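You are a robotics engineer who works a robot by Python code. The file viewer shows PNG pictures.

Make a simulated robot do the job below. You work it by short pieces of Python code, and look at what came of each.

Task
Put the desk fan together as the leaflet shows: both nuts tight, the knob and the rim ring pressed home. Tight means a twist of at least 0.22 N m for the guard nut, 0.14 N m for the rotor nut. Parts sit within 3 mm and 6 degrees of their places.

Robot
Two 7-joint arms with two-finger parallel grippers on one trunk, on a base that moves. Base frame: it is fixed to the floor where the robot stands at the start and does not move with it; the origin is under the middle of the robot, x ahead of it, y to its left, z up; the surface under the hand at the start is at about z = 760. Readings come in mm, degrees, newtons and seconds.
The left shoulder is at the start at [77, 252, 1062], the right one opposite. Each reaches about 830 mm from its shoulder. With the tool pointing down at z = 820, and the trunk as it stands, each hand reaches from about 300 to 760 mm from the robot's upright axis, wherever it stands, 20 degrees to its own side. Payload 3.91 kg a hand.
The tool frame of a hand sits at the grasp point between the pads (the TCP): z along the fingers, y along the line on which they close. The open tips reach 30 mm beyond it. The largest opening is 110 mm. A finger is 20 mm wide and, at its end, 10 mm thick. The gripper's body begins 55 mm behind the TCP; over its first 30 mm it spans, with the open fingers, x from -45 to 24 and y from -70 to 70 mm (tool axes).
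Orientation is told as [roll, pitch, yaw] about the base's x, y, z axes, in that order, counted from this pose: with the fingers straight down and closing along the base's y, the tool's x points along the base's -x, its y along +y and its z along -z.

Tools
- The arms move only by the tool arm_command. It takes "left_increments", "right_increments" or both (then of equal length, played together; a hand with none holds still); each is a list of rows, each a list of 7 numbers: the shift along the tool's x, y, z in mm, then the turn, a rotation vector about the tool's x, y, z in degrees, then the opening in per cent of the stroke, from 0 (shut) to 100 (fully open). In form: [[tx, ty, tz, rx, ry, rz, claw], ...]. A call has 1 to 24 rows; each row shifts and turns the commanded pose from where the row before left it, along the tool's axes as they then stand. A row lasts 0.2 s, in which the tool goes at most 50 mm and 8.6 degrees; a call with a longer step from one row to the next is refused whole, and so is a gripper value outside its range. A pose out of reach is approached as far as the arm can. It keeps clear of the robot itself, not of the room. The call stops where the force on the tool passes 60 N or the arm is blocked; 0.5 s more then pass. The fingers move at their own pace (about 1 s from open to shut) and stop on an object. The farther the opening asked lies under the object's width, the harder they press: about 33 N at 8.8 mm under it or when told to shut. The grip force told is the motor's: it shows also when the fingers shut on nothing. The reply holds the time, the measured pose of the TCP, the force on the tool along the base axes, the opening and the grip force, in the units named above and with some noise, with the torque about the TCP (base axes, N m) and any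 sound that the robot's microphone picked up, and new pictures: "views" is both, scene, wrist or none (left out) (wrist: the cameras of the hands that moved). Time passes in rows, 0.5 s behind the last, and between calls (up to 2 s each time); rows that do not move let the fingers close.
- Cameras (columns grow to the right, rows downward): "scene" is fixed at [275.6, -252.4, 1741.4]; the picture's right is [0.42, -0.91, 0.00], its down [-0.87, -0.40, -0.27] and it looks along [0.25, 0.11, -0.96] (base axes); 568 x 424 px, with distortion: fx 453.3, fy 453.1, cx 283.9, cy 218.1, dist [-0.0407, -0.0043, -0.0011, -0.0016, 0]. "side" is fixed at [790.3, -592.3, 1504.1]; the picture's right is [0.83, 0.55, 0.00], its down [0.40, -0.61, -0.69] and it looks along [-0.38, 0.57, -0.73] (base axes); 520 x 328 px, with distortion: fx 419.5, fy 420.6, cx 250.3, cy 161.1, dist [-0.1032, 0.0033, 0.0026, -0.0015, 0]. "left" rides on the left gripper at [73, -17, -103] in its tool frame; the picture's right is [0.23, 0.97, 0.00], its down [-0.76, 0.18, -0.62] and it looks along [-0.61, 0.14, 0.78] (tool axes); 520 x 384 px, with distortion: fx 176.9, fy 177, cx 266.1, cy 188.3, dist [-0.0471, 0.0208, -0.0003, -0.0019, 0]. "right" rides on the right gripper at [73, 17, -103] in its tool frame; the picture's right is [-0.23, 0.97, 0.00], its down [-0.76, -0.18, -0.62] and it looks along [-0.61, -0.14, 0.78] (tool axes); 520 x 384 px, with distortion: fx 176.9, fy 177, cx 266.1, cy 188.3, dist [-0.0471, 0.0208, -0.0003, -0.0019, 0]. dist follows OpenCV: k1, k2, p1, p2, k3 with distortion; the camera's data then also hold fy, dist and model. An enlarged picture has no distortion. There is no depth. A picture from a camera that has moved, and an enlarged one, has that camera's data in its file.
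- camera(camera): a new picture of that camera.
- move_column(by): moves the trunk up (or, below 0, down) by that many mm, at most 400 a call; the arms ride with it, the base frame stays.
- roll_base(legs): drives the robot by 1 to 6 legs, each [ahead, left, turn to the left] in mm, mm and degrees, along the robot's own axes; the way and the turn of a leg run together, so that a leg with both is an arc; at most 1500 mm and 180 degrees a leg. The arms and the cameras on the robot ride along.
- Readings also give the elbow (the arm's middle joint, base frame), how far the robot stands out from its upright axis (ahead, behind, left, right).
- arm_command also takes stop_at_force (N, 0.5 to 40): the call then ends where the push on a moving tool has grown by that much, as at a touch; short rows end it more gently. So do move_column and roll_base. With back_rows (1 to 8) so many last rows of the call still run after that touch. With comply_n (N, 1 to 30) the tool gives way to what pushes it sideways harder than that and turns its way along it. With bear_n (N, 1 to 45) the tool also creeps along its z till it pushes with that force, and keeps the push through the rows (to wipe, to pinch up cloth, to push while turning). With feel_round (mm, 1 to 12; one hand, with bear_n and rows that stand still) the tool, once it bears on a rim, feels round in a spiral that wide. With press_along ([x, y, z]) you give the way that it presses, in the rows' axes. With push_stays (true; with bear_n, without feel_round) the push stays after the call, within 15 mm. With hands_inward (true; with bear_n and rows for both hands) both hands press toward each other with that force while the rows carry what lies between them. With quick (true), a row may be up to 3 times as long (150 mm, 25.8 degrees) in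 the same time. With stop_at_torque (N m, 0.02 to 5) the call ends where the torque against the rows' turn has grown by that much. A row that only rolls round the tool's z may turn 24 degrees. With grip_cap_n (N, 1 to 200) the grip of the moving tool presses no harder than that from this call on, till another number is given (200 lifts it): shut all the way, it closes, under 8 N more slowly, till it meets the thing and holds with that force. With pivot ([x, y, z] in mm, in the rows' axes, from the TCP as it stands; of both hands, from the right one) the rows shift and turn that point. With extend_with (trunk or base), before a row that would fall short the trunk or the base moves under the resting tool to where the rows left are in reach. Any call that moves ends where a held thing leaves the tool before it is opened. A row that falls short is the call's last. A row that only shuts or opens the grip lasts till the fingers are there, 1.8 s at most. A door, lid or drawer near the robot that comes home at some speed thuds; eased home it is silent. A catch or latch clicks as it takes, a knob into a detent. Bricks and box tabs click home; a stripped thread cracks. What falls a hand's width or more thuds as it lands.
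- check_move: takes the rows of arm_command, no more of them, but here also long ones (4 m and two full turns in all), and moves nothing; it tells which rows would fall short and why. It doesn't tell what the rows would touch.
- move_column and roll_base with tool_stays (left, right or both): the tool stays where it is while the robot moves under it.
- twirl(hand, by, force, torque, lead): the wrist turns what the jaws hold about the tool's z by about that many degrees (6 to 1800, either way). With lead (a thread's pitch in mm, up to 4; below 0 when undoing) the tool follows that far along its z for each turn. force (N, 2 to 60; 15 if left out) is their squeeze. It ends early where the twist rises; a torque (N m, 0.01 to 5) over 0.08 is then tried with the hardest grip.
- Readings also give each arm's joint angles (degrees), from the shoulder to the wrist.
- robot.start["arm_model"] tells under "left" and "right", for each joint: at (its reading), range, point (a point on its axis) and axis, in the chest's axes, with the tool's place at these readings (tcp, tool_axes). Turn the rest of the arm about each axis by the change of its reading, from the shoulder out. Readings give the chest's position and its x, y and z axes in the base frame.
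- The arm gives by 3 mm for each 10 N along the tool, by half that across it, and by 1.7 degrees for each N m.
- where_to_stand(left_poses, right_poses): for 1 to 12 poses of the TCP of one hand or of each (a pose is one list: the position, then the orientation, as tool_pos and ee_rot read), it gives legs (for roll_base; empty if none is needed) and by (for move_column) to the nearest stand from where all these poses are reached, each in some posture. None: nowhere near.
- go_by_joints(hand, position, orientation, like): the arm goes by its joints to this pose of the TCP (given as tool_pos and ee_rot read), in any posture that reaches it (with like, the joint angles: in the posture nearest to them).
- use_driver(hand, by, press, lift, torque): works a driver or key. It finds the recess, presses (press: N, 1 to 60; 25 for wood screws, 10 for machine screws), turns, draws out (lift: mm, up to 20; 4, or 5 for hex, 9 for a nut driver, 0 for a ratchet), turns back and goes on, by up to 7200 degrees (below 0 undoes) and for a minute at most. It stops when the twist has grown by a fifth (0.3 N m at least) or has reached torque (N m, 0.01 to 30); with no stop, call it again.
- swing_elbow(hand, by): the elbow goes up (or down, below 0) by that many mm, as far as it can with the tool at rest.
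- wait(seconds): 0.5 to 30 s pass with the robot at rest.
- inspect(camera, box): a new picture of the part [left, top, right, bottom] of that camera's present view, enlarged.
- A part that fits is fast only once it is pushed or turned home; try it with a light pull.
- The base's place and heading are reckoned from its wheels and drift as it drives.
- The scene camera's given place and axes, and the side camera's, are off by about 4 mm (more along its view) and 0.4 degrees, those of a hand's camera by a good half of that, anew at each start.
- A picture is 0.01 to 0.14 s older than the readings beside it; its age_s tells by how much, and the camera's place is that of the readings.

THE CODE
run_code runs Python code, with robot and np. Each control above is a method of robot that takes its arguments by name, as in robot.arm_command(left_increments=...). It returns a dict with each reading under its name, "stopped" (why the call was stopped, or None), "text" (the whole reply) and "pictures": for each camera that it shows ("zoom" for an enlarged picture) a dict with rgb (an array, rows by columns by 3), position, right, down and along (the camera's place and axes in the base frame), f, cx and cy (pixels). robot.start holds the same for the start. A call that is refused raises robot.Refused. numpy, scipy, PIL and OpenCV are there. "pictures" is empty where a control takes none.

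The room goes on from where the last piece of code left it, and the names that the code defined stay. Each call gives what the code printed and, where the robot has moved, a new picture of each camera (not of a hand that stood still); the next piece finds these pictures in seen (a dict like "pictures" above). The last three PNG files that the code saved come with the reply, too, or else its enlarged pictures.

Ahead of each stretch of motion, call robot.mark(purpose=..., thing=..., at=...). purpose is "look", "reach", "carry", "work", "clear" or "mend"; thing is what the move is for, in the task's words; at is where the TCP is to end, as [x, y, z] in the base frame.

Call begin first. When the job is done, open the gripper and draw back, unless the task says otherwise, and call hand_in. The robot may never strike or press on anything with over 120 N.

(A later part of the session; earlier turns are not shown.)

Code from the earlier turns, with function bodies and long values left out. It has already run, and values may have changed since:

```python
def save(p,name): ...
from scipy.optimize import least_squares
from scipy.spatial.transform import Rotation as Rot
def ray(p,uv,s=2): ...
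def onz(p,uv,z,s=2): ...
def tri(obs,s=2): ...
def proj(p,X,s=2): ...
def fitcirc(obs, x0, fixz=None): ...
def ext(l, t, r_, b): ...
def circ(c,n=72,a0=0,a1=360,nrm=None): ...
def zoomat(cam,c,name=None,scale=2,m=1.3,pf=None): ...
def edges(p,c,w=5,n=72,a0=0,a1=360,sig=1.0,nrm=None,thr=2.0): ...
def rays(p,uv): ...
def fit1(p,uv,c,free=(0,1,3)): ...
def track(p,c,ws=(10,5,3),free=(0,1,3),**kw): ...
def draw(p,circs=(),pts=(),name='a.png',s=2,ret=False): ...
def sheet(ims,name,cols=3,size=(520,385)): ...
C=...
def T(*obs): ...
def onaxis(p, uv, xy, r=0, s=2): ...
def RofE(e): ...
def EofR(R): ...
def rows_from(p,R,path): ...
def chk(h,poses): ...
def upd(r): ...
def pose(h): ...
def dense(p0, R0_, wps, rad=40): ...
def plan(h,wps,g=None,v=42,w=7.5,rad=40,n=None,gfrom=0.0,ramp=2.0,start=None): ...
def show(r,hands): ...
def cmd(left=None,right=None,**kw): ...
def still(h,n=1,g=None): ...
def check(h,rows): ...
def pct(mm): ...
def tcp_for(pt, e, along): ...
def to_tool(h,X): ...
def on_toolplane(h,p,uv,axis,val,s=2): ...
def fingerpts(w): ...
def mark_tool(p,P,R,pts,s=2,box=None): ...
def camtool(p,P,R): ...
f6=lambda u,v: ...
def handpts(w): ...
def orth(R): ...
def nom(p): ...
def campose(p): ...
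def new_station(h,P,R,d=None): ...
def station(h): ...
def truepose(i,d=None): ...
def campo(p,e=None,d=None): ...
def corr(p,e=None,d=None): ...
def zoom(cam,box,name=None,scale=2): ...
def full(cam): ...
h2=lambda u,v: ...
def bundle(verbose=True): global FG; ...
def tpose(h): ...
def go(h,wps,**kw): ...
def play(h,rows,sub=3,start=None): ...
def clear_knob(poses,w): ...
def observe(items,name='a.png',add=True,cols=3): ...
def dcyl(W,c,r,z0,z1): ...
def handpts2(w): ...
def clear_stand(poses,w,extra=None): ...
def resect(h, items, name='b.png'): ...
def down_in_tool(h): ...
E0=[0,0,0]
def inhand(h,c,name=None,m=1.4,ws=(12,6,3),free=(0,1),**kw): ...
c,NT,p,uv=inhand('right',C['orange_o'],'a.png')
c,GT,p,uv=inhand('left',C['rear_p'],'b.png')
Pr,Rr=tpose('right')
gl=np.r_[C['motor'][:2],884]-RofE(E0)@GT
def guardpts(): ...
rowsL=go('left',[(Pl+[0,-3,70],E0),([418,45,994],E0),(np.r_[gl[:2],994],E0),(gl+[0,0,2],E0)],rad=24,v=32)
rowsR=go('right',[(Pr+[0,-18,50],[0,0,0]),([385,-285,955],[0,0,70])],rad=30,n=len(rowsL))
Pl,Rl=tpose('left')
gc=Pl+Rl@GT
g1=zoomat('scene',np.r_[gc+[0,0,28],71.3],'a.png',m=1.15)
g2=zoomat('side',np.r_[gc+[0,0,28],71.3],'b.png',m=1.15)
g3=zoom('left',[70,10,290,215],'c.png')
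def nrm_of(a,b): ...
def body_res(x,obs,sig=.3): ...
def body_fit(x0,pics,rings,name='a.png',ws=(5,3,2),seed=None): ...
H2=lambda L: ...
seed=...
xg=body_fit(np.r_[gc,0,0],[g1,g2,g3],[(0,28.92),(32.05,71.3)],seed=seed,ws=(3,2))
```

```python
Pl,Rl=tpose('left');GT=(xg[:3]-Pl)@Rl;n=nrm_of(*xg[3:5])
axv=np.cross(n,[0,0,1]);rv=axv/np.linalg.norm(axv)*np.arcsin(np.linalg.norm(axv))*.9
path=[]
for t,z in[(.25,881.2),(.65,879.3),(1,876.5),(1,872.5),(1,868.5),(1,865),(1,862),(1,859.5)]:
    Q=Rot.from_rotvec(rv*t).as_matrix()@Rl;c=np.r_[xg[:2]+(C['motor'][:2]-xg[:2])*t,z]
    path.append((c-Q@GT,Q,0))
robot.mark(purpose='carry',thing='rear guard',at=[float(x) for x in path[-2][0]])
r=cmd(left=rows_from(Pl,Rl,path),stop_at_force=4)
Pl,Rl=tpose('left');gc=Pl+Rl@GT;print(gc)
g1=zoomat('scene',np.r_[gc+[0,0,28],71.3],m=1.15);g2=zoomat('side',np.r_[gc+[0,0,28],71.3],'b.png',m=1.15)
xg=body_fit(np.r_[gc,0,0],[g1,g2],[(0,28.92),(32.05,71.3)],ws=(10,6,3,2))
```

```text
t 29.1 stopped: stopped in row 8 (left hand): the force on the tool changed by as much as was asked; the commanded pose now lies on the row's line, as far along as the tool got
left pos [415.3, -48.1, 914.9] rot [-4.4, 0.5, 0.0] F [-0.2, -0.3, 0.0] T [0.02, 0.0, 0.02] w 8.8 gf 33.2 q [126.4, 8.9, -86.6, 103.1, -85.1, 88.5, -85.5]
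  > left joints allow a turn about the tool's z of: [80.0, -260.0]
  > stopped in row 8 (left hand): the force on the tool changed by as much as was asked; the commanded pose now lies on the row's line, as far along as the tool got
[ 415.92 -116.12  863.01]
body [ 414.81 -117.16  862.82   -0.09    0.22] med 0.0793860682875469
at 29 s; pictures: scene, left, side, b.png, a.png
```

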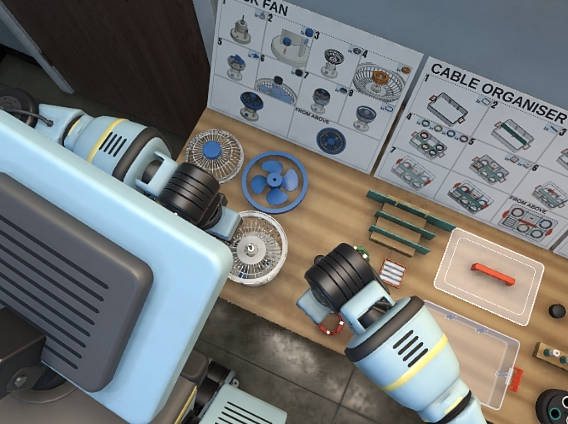

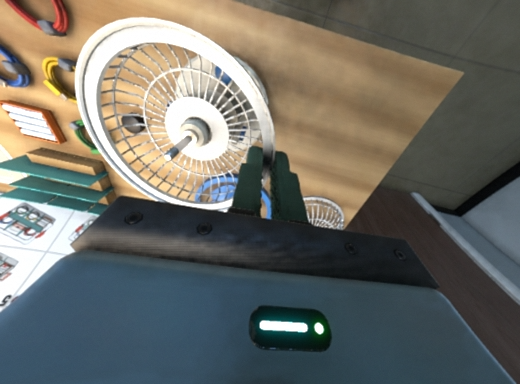

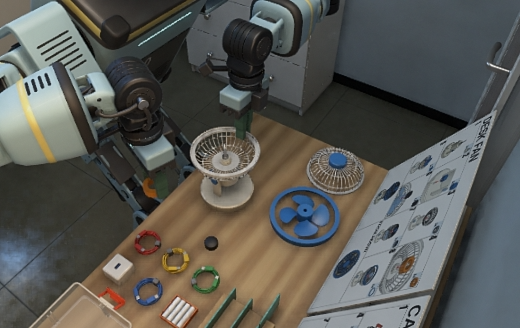

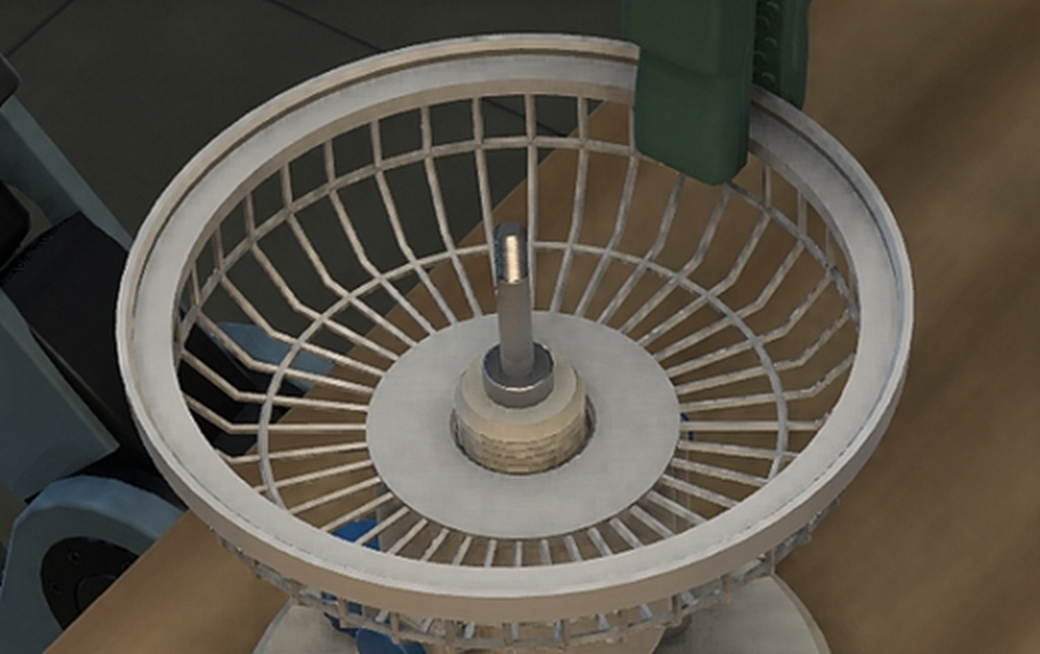

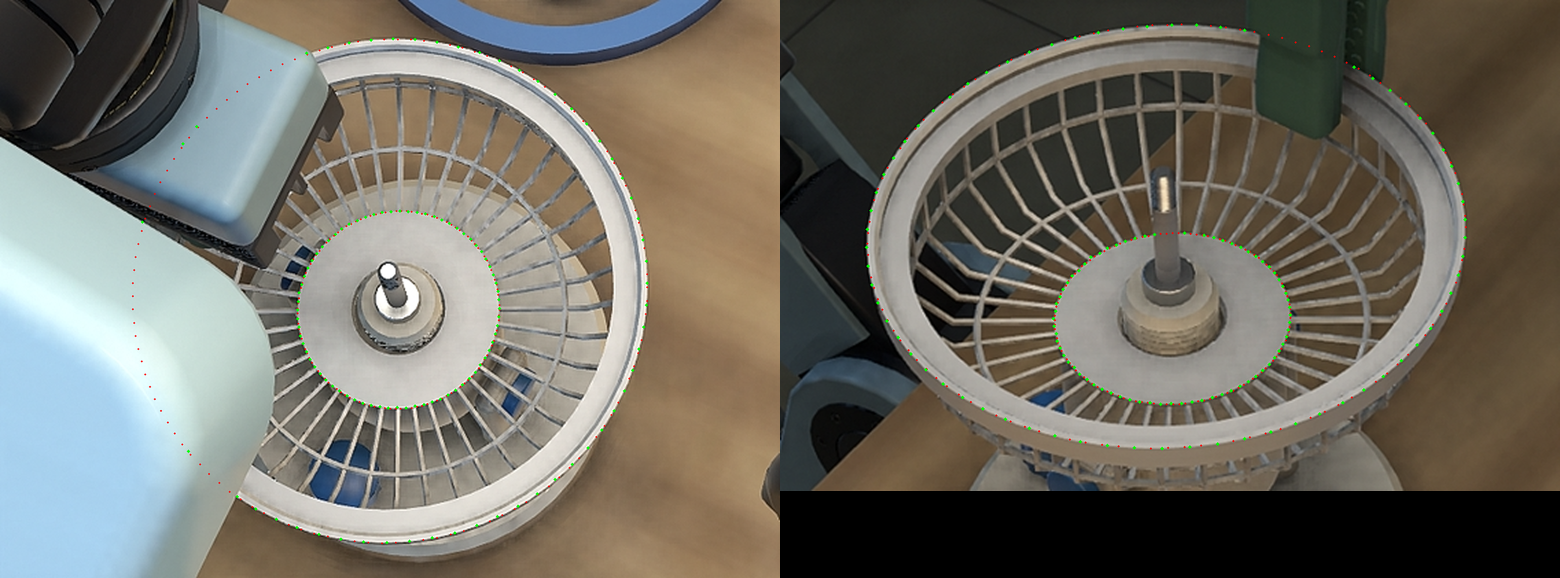

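```python
Pl,Rl=tpose('left');wl=np.array([480,55,975.])
rowsL=still('left',2,pct(26))+go('left',[(Pl+[0,2,42],None),(wl,E0)],g=pct(26),rad=25,v=38)
for rw in rowsL[-3:]: rw[6]=pct(52)
robot.mark(purpose='clear',thing='rear guard',at=[float(x) for x in wl])
r=cmd(left=rowsL)
g1=zoomat('scene',np.r_[gc+[0,0,28],71.3],m=1.15);g2=zoomat('side',np.r_[gc+[0,0,28],71.3],m=1.15)
xg=body_fit(xg,[g1,g2],[(0,28.92),(32.05,71.3)],ws=(6,3,2))
for p in(g1,g2):
    c,uv=track(p,np.r_[C['motor'][:2],878.9,6.4],ws=(4,3,2));print(c)
Pr,Rr=tpose('right');c,NT2,p,uv=inhand('right',np.r_[Pr+Rr@NT,20.71],'b.png',free=(0,1));print(NT,NT2, inhand('right',c,free=(0,1,2),ws=(3,2))[1])
En=[0,0,120];nt=np.r_[C['motor'][:2],873.6+12+5]-RofE(En)@NT2
rowsR=go('right',[([400,-215,962],[0,0,90]),(np.r_[nt[:2],962],En),(nt,En)],rad=20,v=32)
check('right',rowsR);print(nt)
```

```text
t 31.5 stopped: None
left pos [480.5, 52.6, 976.5] rot [0.1, 0.1, 0.0] F [-0.1, 0.5, 0.0] T [0.03, -0.01, 0.01] w 51.7 gf 0.1 q [131.1, 21.1, -82.5, 98.9, -80.1, 99.3, -100.9]
  > left joints allow a turn about the tool's z of: [70.0, -290.0]
body [ 414.81 -117.2   862.75   -0.05    0.08] med 0.08420976853494652
[ 414.9  -117.95  878.9     5.99]
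[ 414.73 -117.67  878.9     6.15]
[ 2.83  0.12 19.94] [ 2.92 -0.07 19.94] [ 2.9  -0.04 19.96]
11 rows: every row is in reach
[ 413.26 -115.5   910.54]
at 32 s; pictures: scene, left, side, a.png, b.png
```

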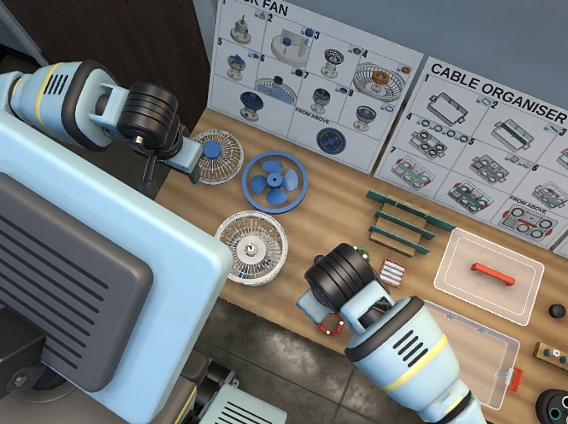

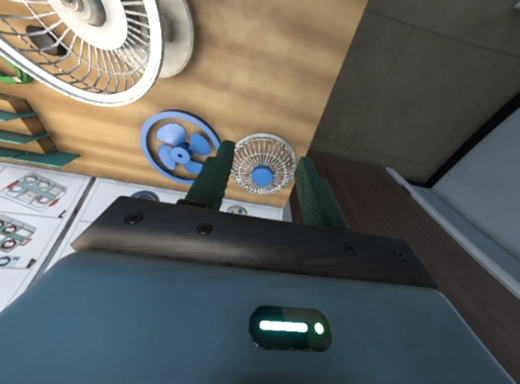

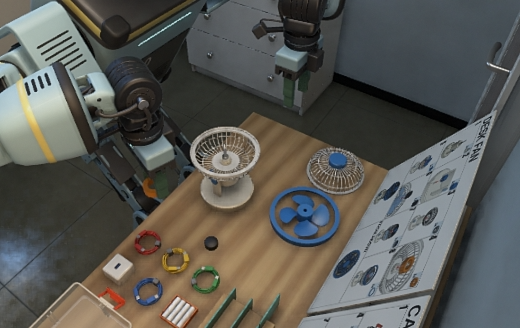

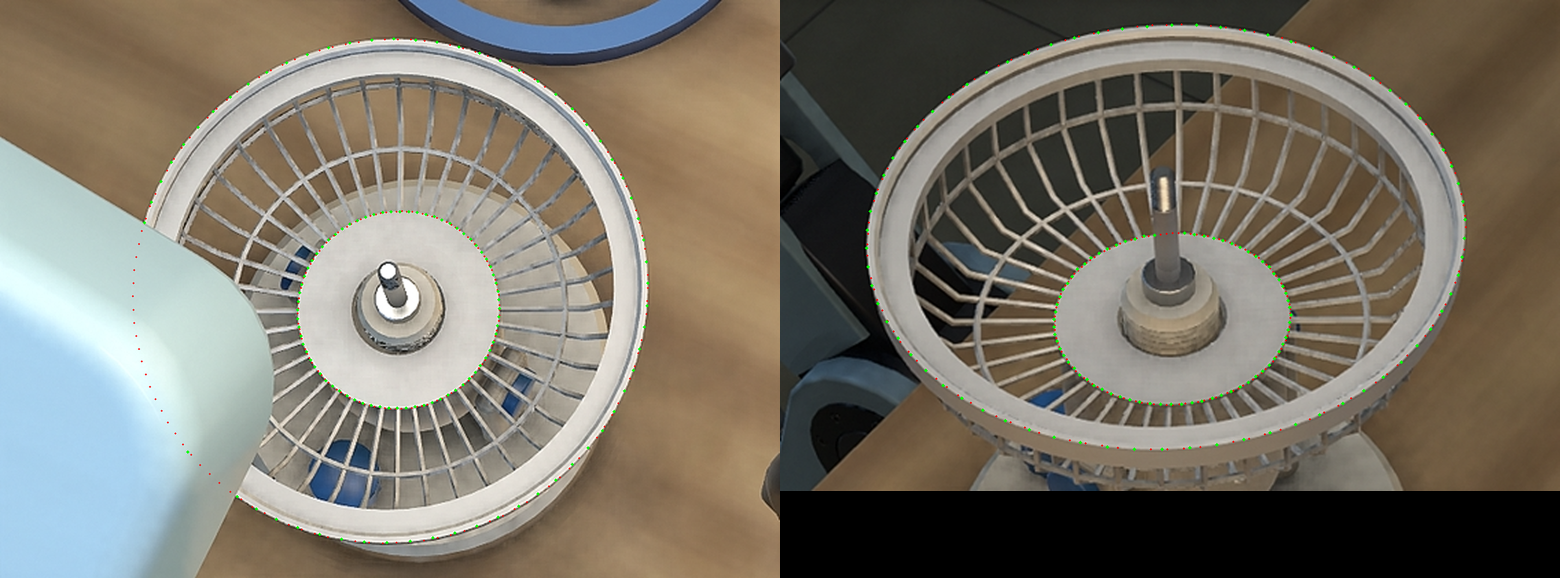

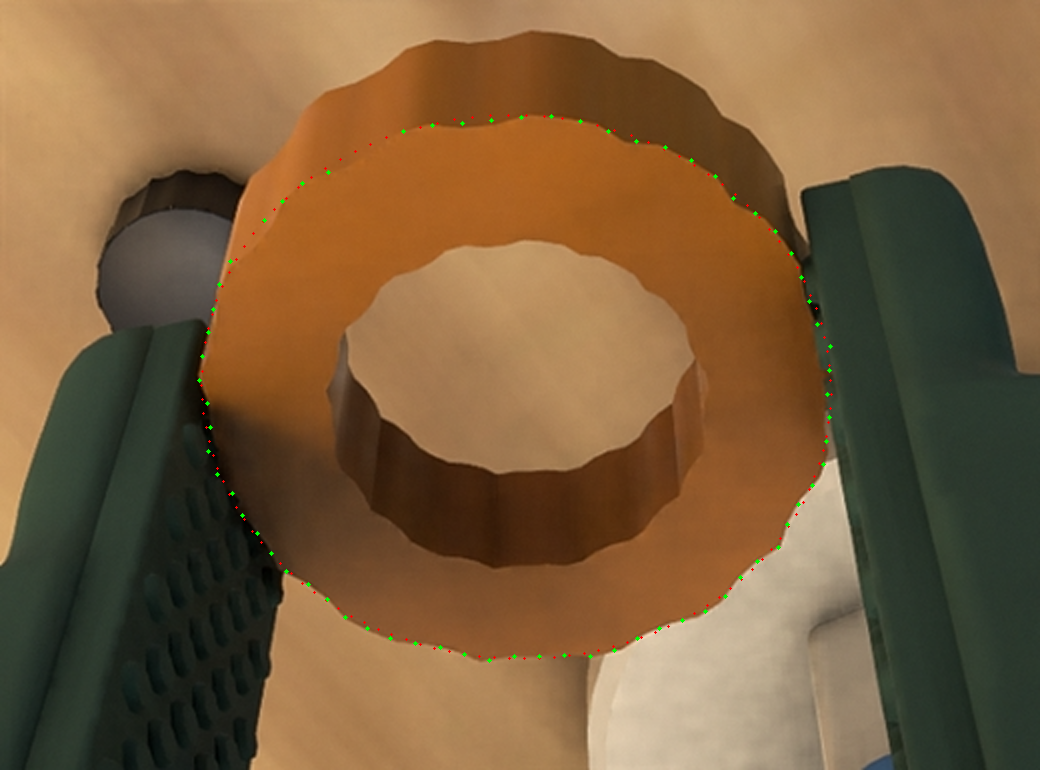

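```python
rowsR=go('right',[([400,-215,964],[0,0,90]),(np.r_[nt[:2],964],En),(nt,En)],rad=18,v=28)
robot.mark(purpose='carry',thing='guard nut',at=[float(x) for x in nt-[0,0,6]])
r=cmd(right=rowsR)
C['g_o']=np.r_[414.81,-117.2,894.8,71.3];C['g_p']=np.r_[414.81,-117.2,862.75,28.92];C['collar']=np.r_[C['motor'][:2],878.9,6.1];C['tip']=np.r_[C['motor'][:2],913.0,2.0]
p=zoom('right',[190,100,330,204],'a.png');p=zoom('side',[185,120,265,180],'b.png')
```

```text
t 34.1 stopped: None
right pos [413.9, -114.1, 911.0] rot [-0.1, 0.0, 120.2] F [1.1, -0.2, -0.5] T [-0.01, -0.01, 0.0] w 40.2 gf 33.5 q [-39.6, 145.9, 78.1, 121.4, 101.8, -81.0, -35.3]
  > right joints allow a turn about the tool's z of: [200.0, -130.0]
at 34 s; pictures: scene, right, side, a.png, b.png
```

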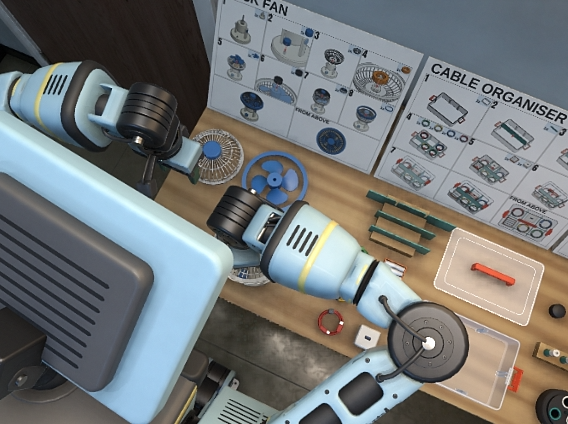

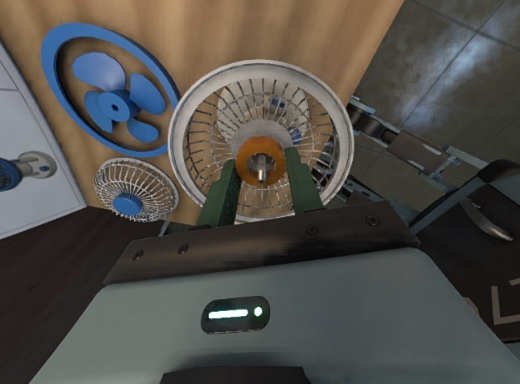

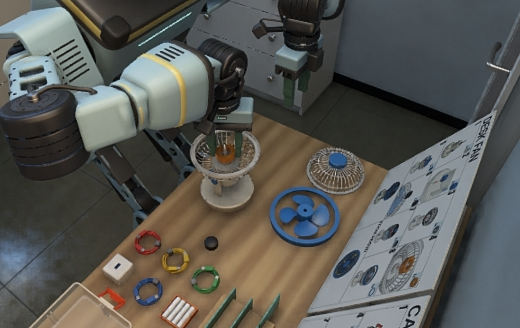

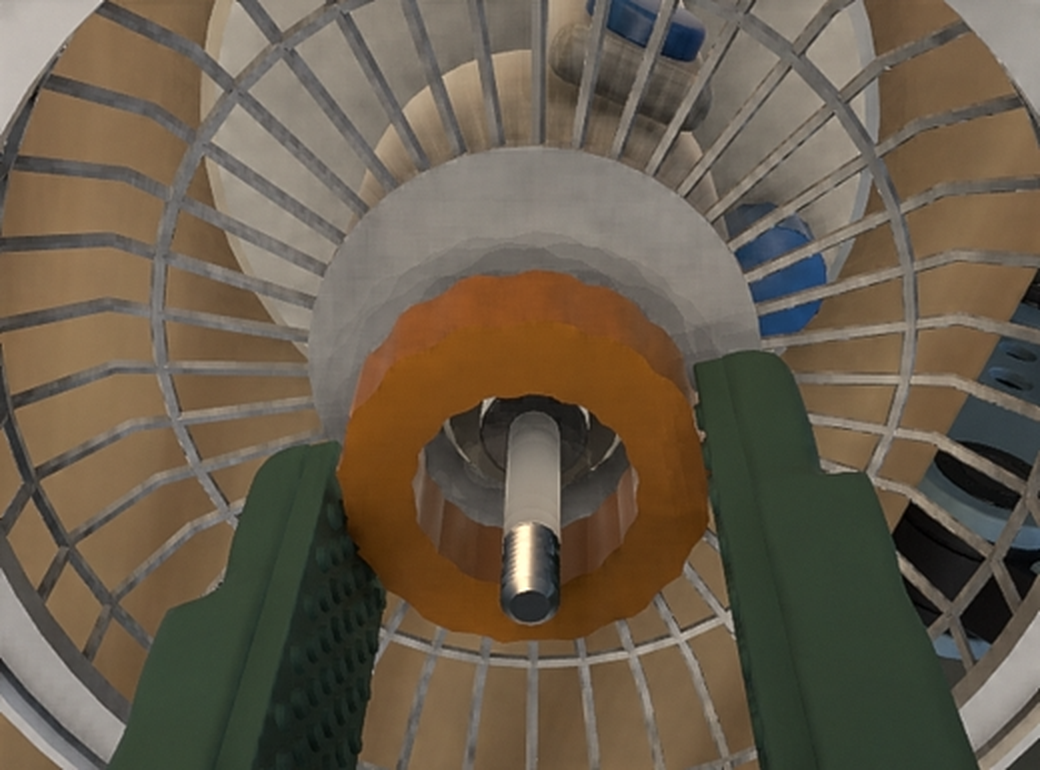

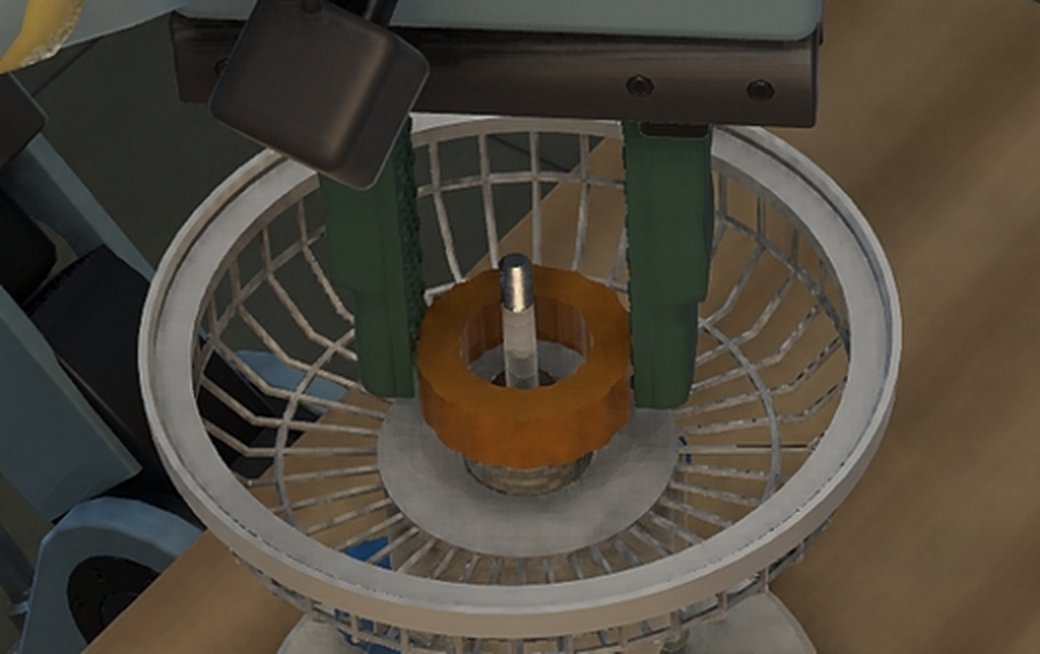

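```python
ob=resect('right',[('g_o',dict(ws=(5,3,2))),('hub',),('ring_o',dict(ws=(5,3,2))),('tip',dict(m=6,ws=(14,7,3)))],'a.png')
Pr,Rr=tpose('right');NT=NT2;nc=Pr+Rr@NT;print('nut by hand',nc,EofR(Rr))
def nutpose(c0,r_=20.71,name='b.png',cams=('side','right')):
    pics=[zoomat(cam,np.r_[c0,r_],m=1.5) for cam in cams]
    for p in pics: print(p['cam'],track(p,np.r_[c0,r_],ws=(12,6,3),free=(0,1),thr=1)[0])
    return body_fit(np.r_[c0,0,0],pics,[(0,r_)],name=name,ws=(12,6,3))
xn=nutpose(nc);print(C['motor'])
```

```text
g_o [ 0.09 -0.19  0.   -0.06] 51
hub [-0.15 -0.01  0.    0.  ] 72
ring_o [0.11 0.   0.   0.04] 62
tip [ 0.    0.08  0.   -0.03] 66
station [-0.03 -0.11 -0.36  0.05  0.05 -0.06]
nut by hand [ 415.41 -116.66  890.7 ] [ -0.09  -0.07 120.14]
side [ 415.2  -116.69  890.7    20.71]
right [ 415.3  -116.7   890.7    20.71]
body [ 415.2  -116.54  890.53   -0.81   -0.17] med 0.1927885325453586
[ 414.78 -117.99  859.69   26.95]
at 34 s; pictures: a.png, b.png
```

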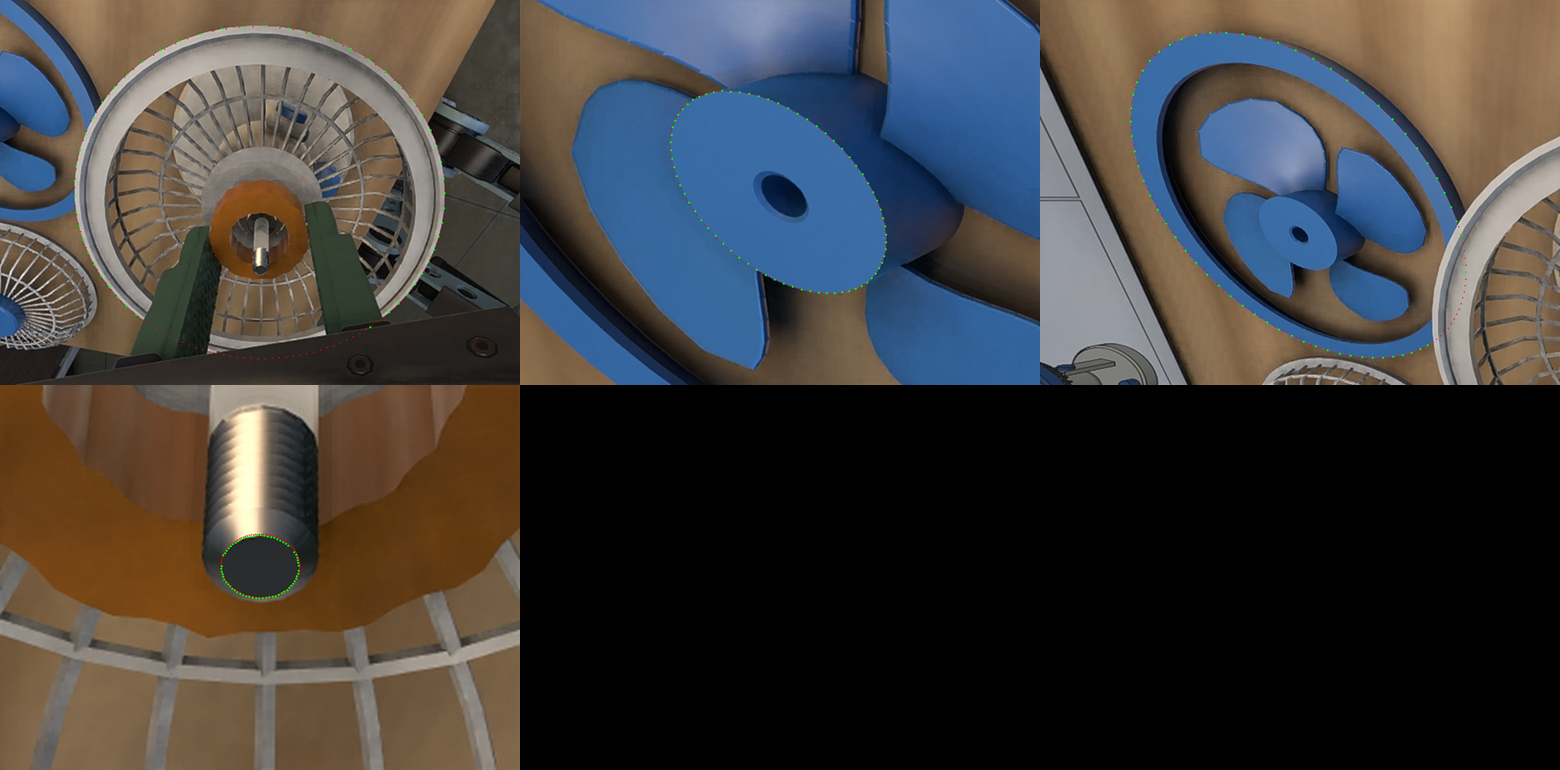

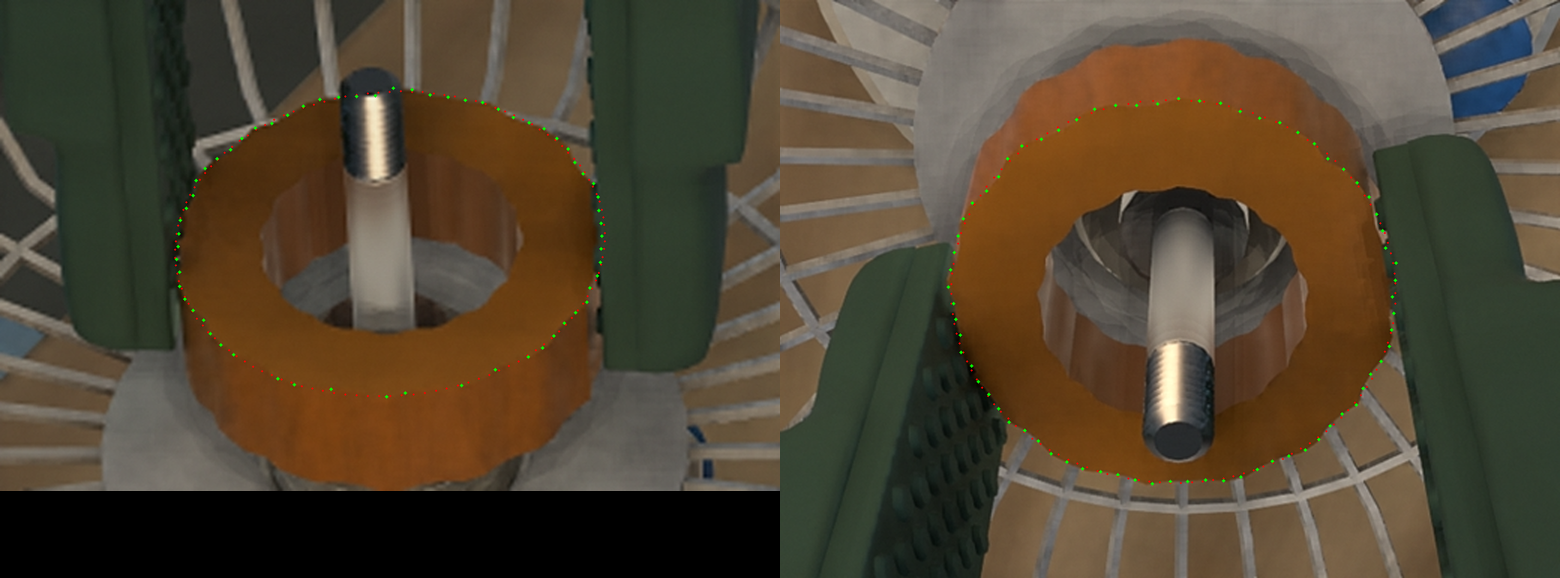

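```python
Pr,Rr=tpose('right');d=np.r_[C['motor'][:2]-[415.25,-116.65],0]
path=[(Pr+d+[0,0,-z],Rr,0) for z in(2.5,5,7.5,10,12.5,15,17)]
robot.mark(purpose='carry',thing='guard nut',at=[float(x) for x in path[3][0]])
r=cmd(right=rows_from(Pr,Rr,path),stop_at_force=4)
ob=resect('right',[('g_o',dict(ws=(6,3,2))),('hub',),('ring_o',dict(ws=(6,3,2))),('tip',dict(m=7,ws=(20,7,3)))],'a.png')
Pr,Rr=tpose('right');nc=Pr+Rr@NT;print('nut by hand',nc,EofR(Rr))
xn=nutpose(nc)
```

```text
t 35.8 stopped: stopped in row 6 (right hand): the force on the tool changed by as much as was asked; the commanded pose now lies on the row's line, as far along as the tool got
right pos [412.8, -115.7, 901.6] rot [-0.2, 0.0, 120.1] F [2.3, 0.8, -0.2] T [0.06, -0.04, 0.0] w 39.8 gf 32.7 q [-40.1, 145.6, 77.0, 122.1, 100.5, -79.9, -35.0]
  > right joints allow a turn about the tool's z of: [200.0, -140.0]
  > stopped in row 6 (right hand): the force on the tool changed by as much as was asked; the commanded pose now lies on the row's line, as far along as the tool got
g_o [-0.48 -0.15  0.   -0.08] 50
hub [ 0.02  0.01  0.   -0.02] 72
ring_o [ 0.07  0.    0.   -0.05] 60
tip [ 0.15  0.03  0.   -0.02] 69
station [ 0.84 -0.3   0.18  0.14  0.17  0.04]
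nut by hand [ 415.17 -118.41  881.84] [ -0.12  -0.2  120.14]
side [ 414.68 -118.52  881.84   20.71]
right [ 415.03 -118.41  881.84   20.71]
body [ 414.96 -118.5   882.02   -0.75   -0.29] med 0.18000058305930006
at 36 s; pictures: scene, right, side, a.png, b.png
```

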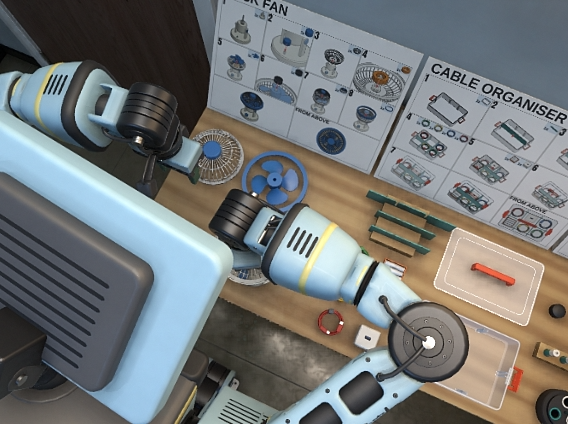

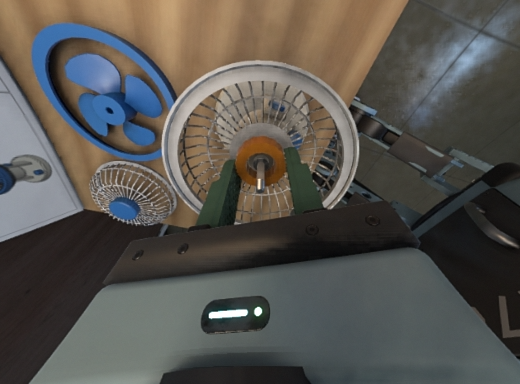

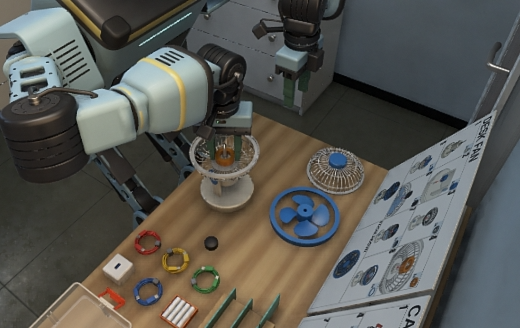

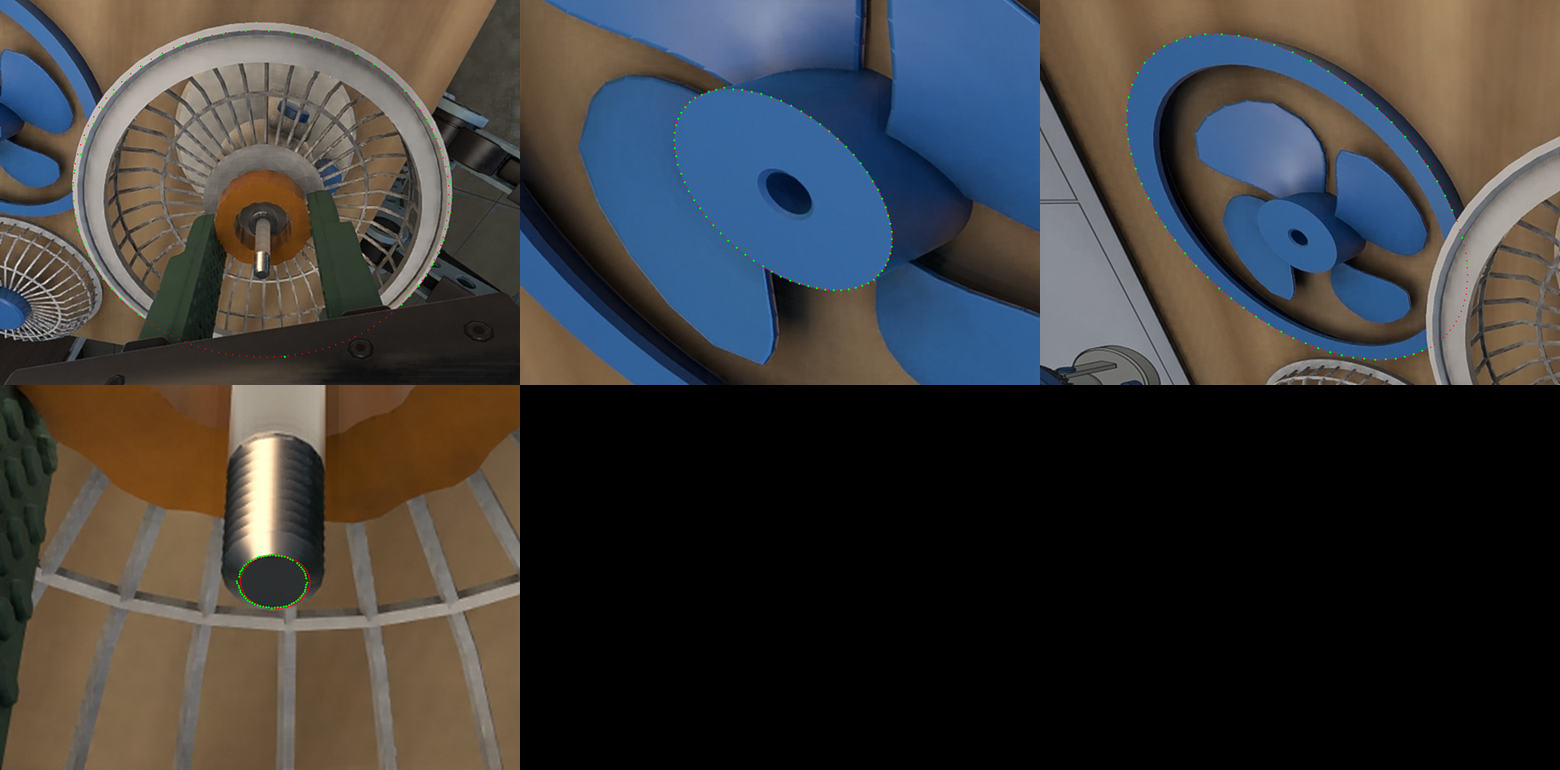

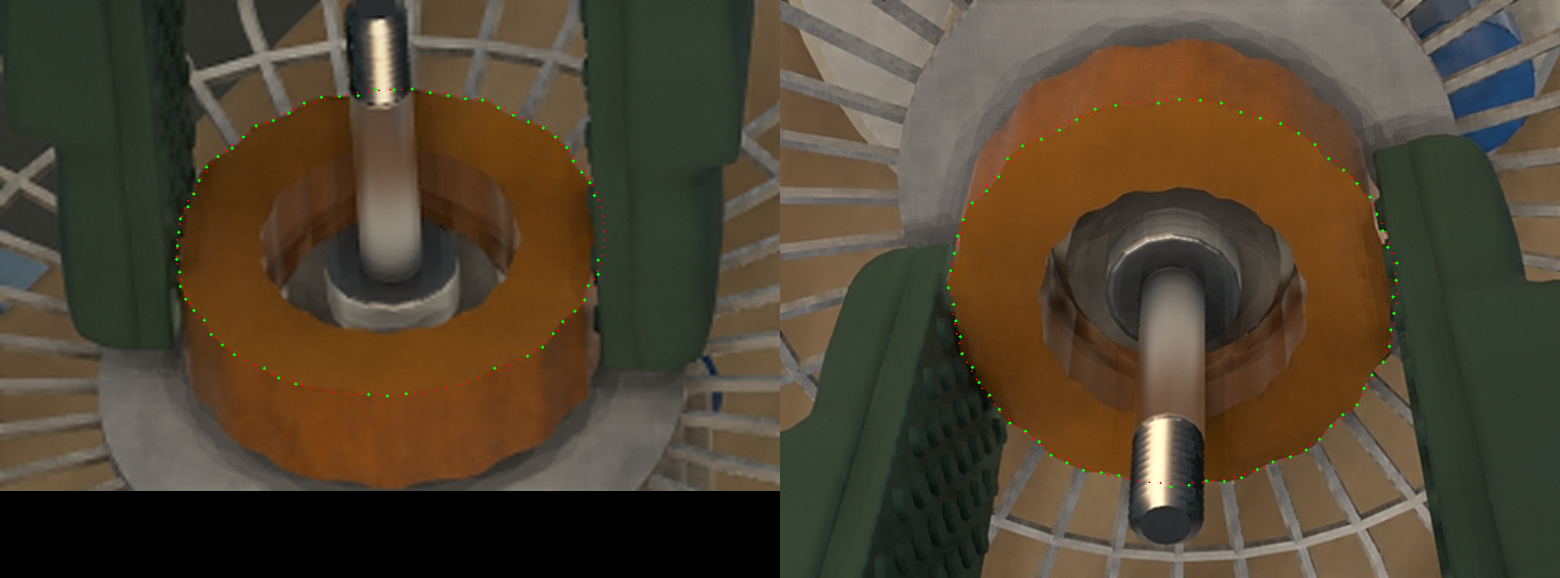

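```python
Pr,Rr=tpose('right')
robot.mark(purpose='work',thing='guard nut',at=[float(x) for x in Pr-[0,0,1]])
rows=[[0,0,0,0,0,a,0] for a in(6,14,20,20,20,20,20,20,20,14,6)]
r=cmd(right=rows,pivot=[float(NT[0]),0.,25.],bear_n=4,stop_at_torque=0.2)
Pr,Rr=tpose('right');nc=Pr+Rr@NT;print('nut by hand',nc,EofR(Rr))
xn=nutpose(nc)
```

```text
t 38.8 stopped: None
right pos [415.4, -121.8, 900.6] rot [0.2, -0.1, -60.1] F [2.9, 2.4, 2.7] T [0.0, 0.04, -0.03] w 39.8 gf 33.0 q [-30.1, 147.7, 65.4, 121.9, 105.4, -70.8, 142.0]
  > right joints allow a turn about the tool's z of: [30.0, -310.0]
nut by hand [ 414.74 -119.55  880.85] [  0.12   0.1  -60.06]
side [ 415.26 -119.05  880.85   20.71]
right [ 414.87 -119.57  880.85   20.71]
body [ 415.   -119.44  881.08   -0.49   -0.15] med 0.2101447000258643
at 39 s; pictures: scene, right, side, b.png
```

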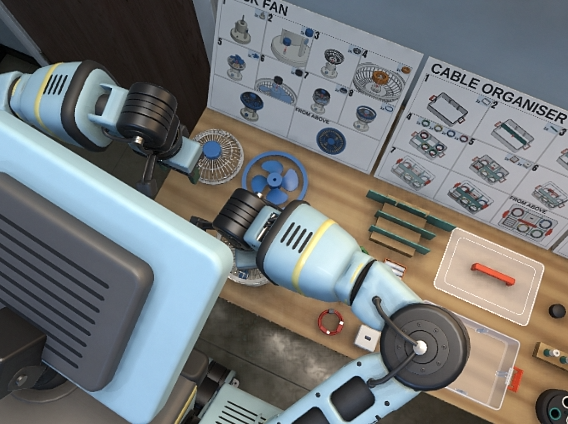

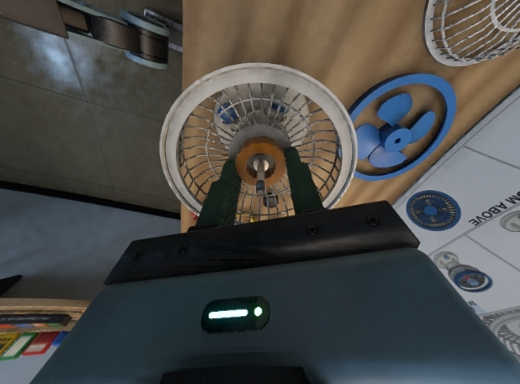

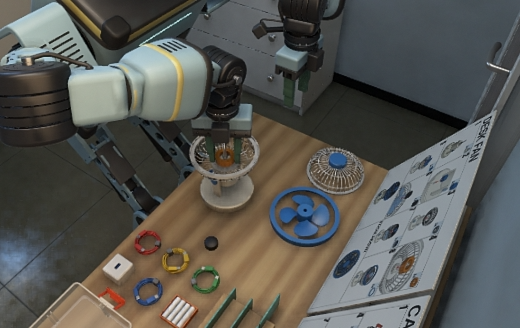

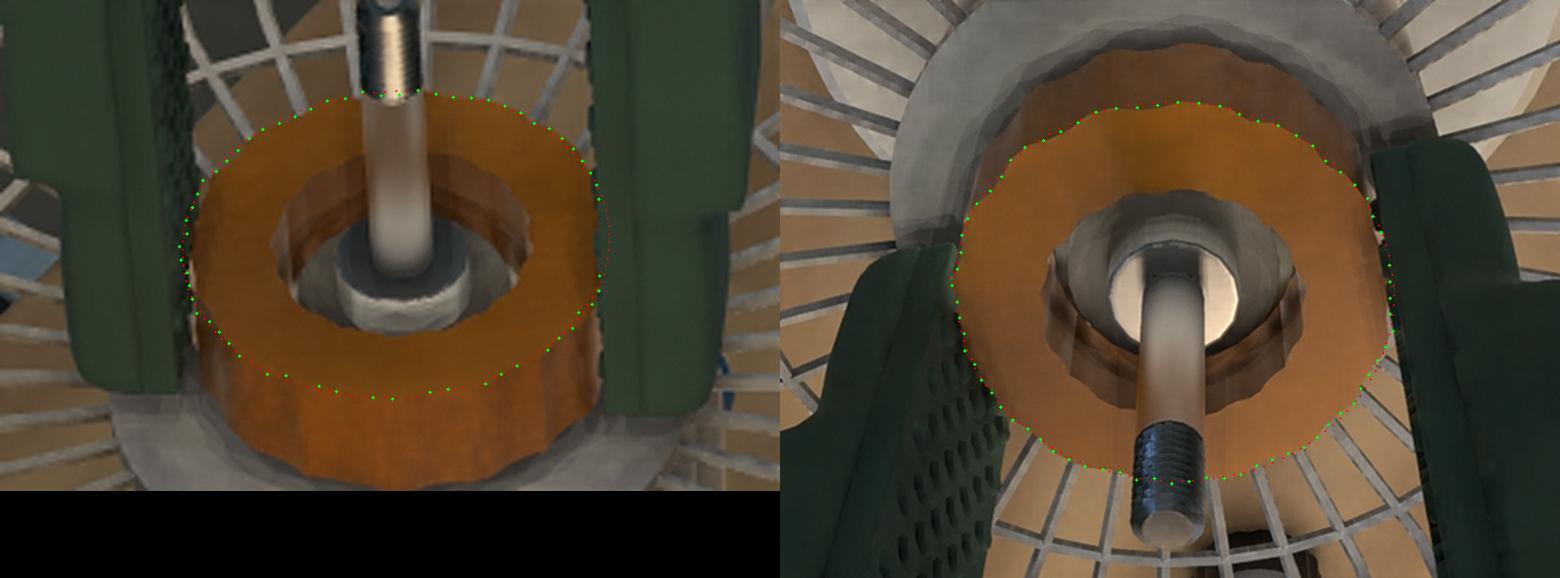

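```python
def stand_state(name='c.png'):
    # knob and foot from the side camera
    p=zoom('side',[190,150,265,215])
    c,uv=track(p,C['base_t'],ws=(5,3,2),free=(0,1),a0=-130,a1=60)
    if name: draw(p,[c],[uv],name,3)
    return c,p
cb,pb0=stand_state();print(cb,C['base_t'])
Pr,Rr=tpose('right');sh=Rr.T@np.array([.45,.35,0])+[NT[0],0,0]
g=pct(51)
rows=[[0,0,0,0,0,0,g],[float(sh[0]),float(sh[1]),0,0,0,-6,g]]+[[0,0,0,0,0,-a,g] for a in(16,23,23,23,23,23,23,14,6)]
robot.mark(purpose='work',thing='guard nut',at=[415.1,-119.,897.])
r=cmd(right=rows)
ob=resect('right',[('hub',),('ring_o',dict(ws=(6,3,2)))],'a.png')
print(tpose('right')[0]);xn=nutpose(xn[:3])
```

```text
[ 415.03 -118.76  782.09   56.91] [ 414.74 -117.95  782.09   56.91]
t 42.1 stopped: None
right pos [414.9, -118.3, 900.2] rot [0.1, -0.2, 120.0] F [-0.3, -0.5, -0.2] T [-0.01, 0.02, 0.01] w 51.1 gf 0.2 q [-44.2, 144.7, 80.3, 121.8, 98.5, -82.5, -35.0]
  > right joints allow a turn about the tool's z of: [200.0, -130.0]
hub [-0.06  0.02  0.   -0.02] 72
ring_o [ 0.11 -0.03  0.   -0.02] 58
station [ 0.04  0.11 -0.24  0.05  0.18  0.  ]
[ 414.94 -118.19  899.96]
side [ 415.46 -119.05  881.08   20.71]
right [ 415.34 -118.08  881.08   20.71]
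body [ 415.06 -118.25  880.35   -0.62   -0.26] med 0.21315378960577272
at 42 s; pictures: scene, right, side, c.png, a.png, b.png
```

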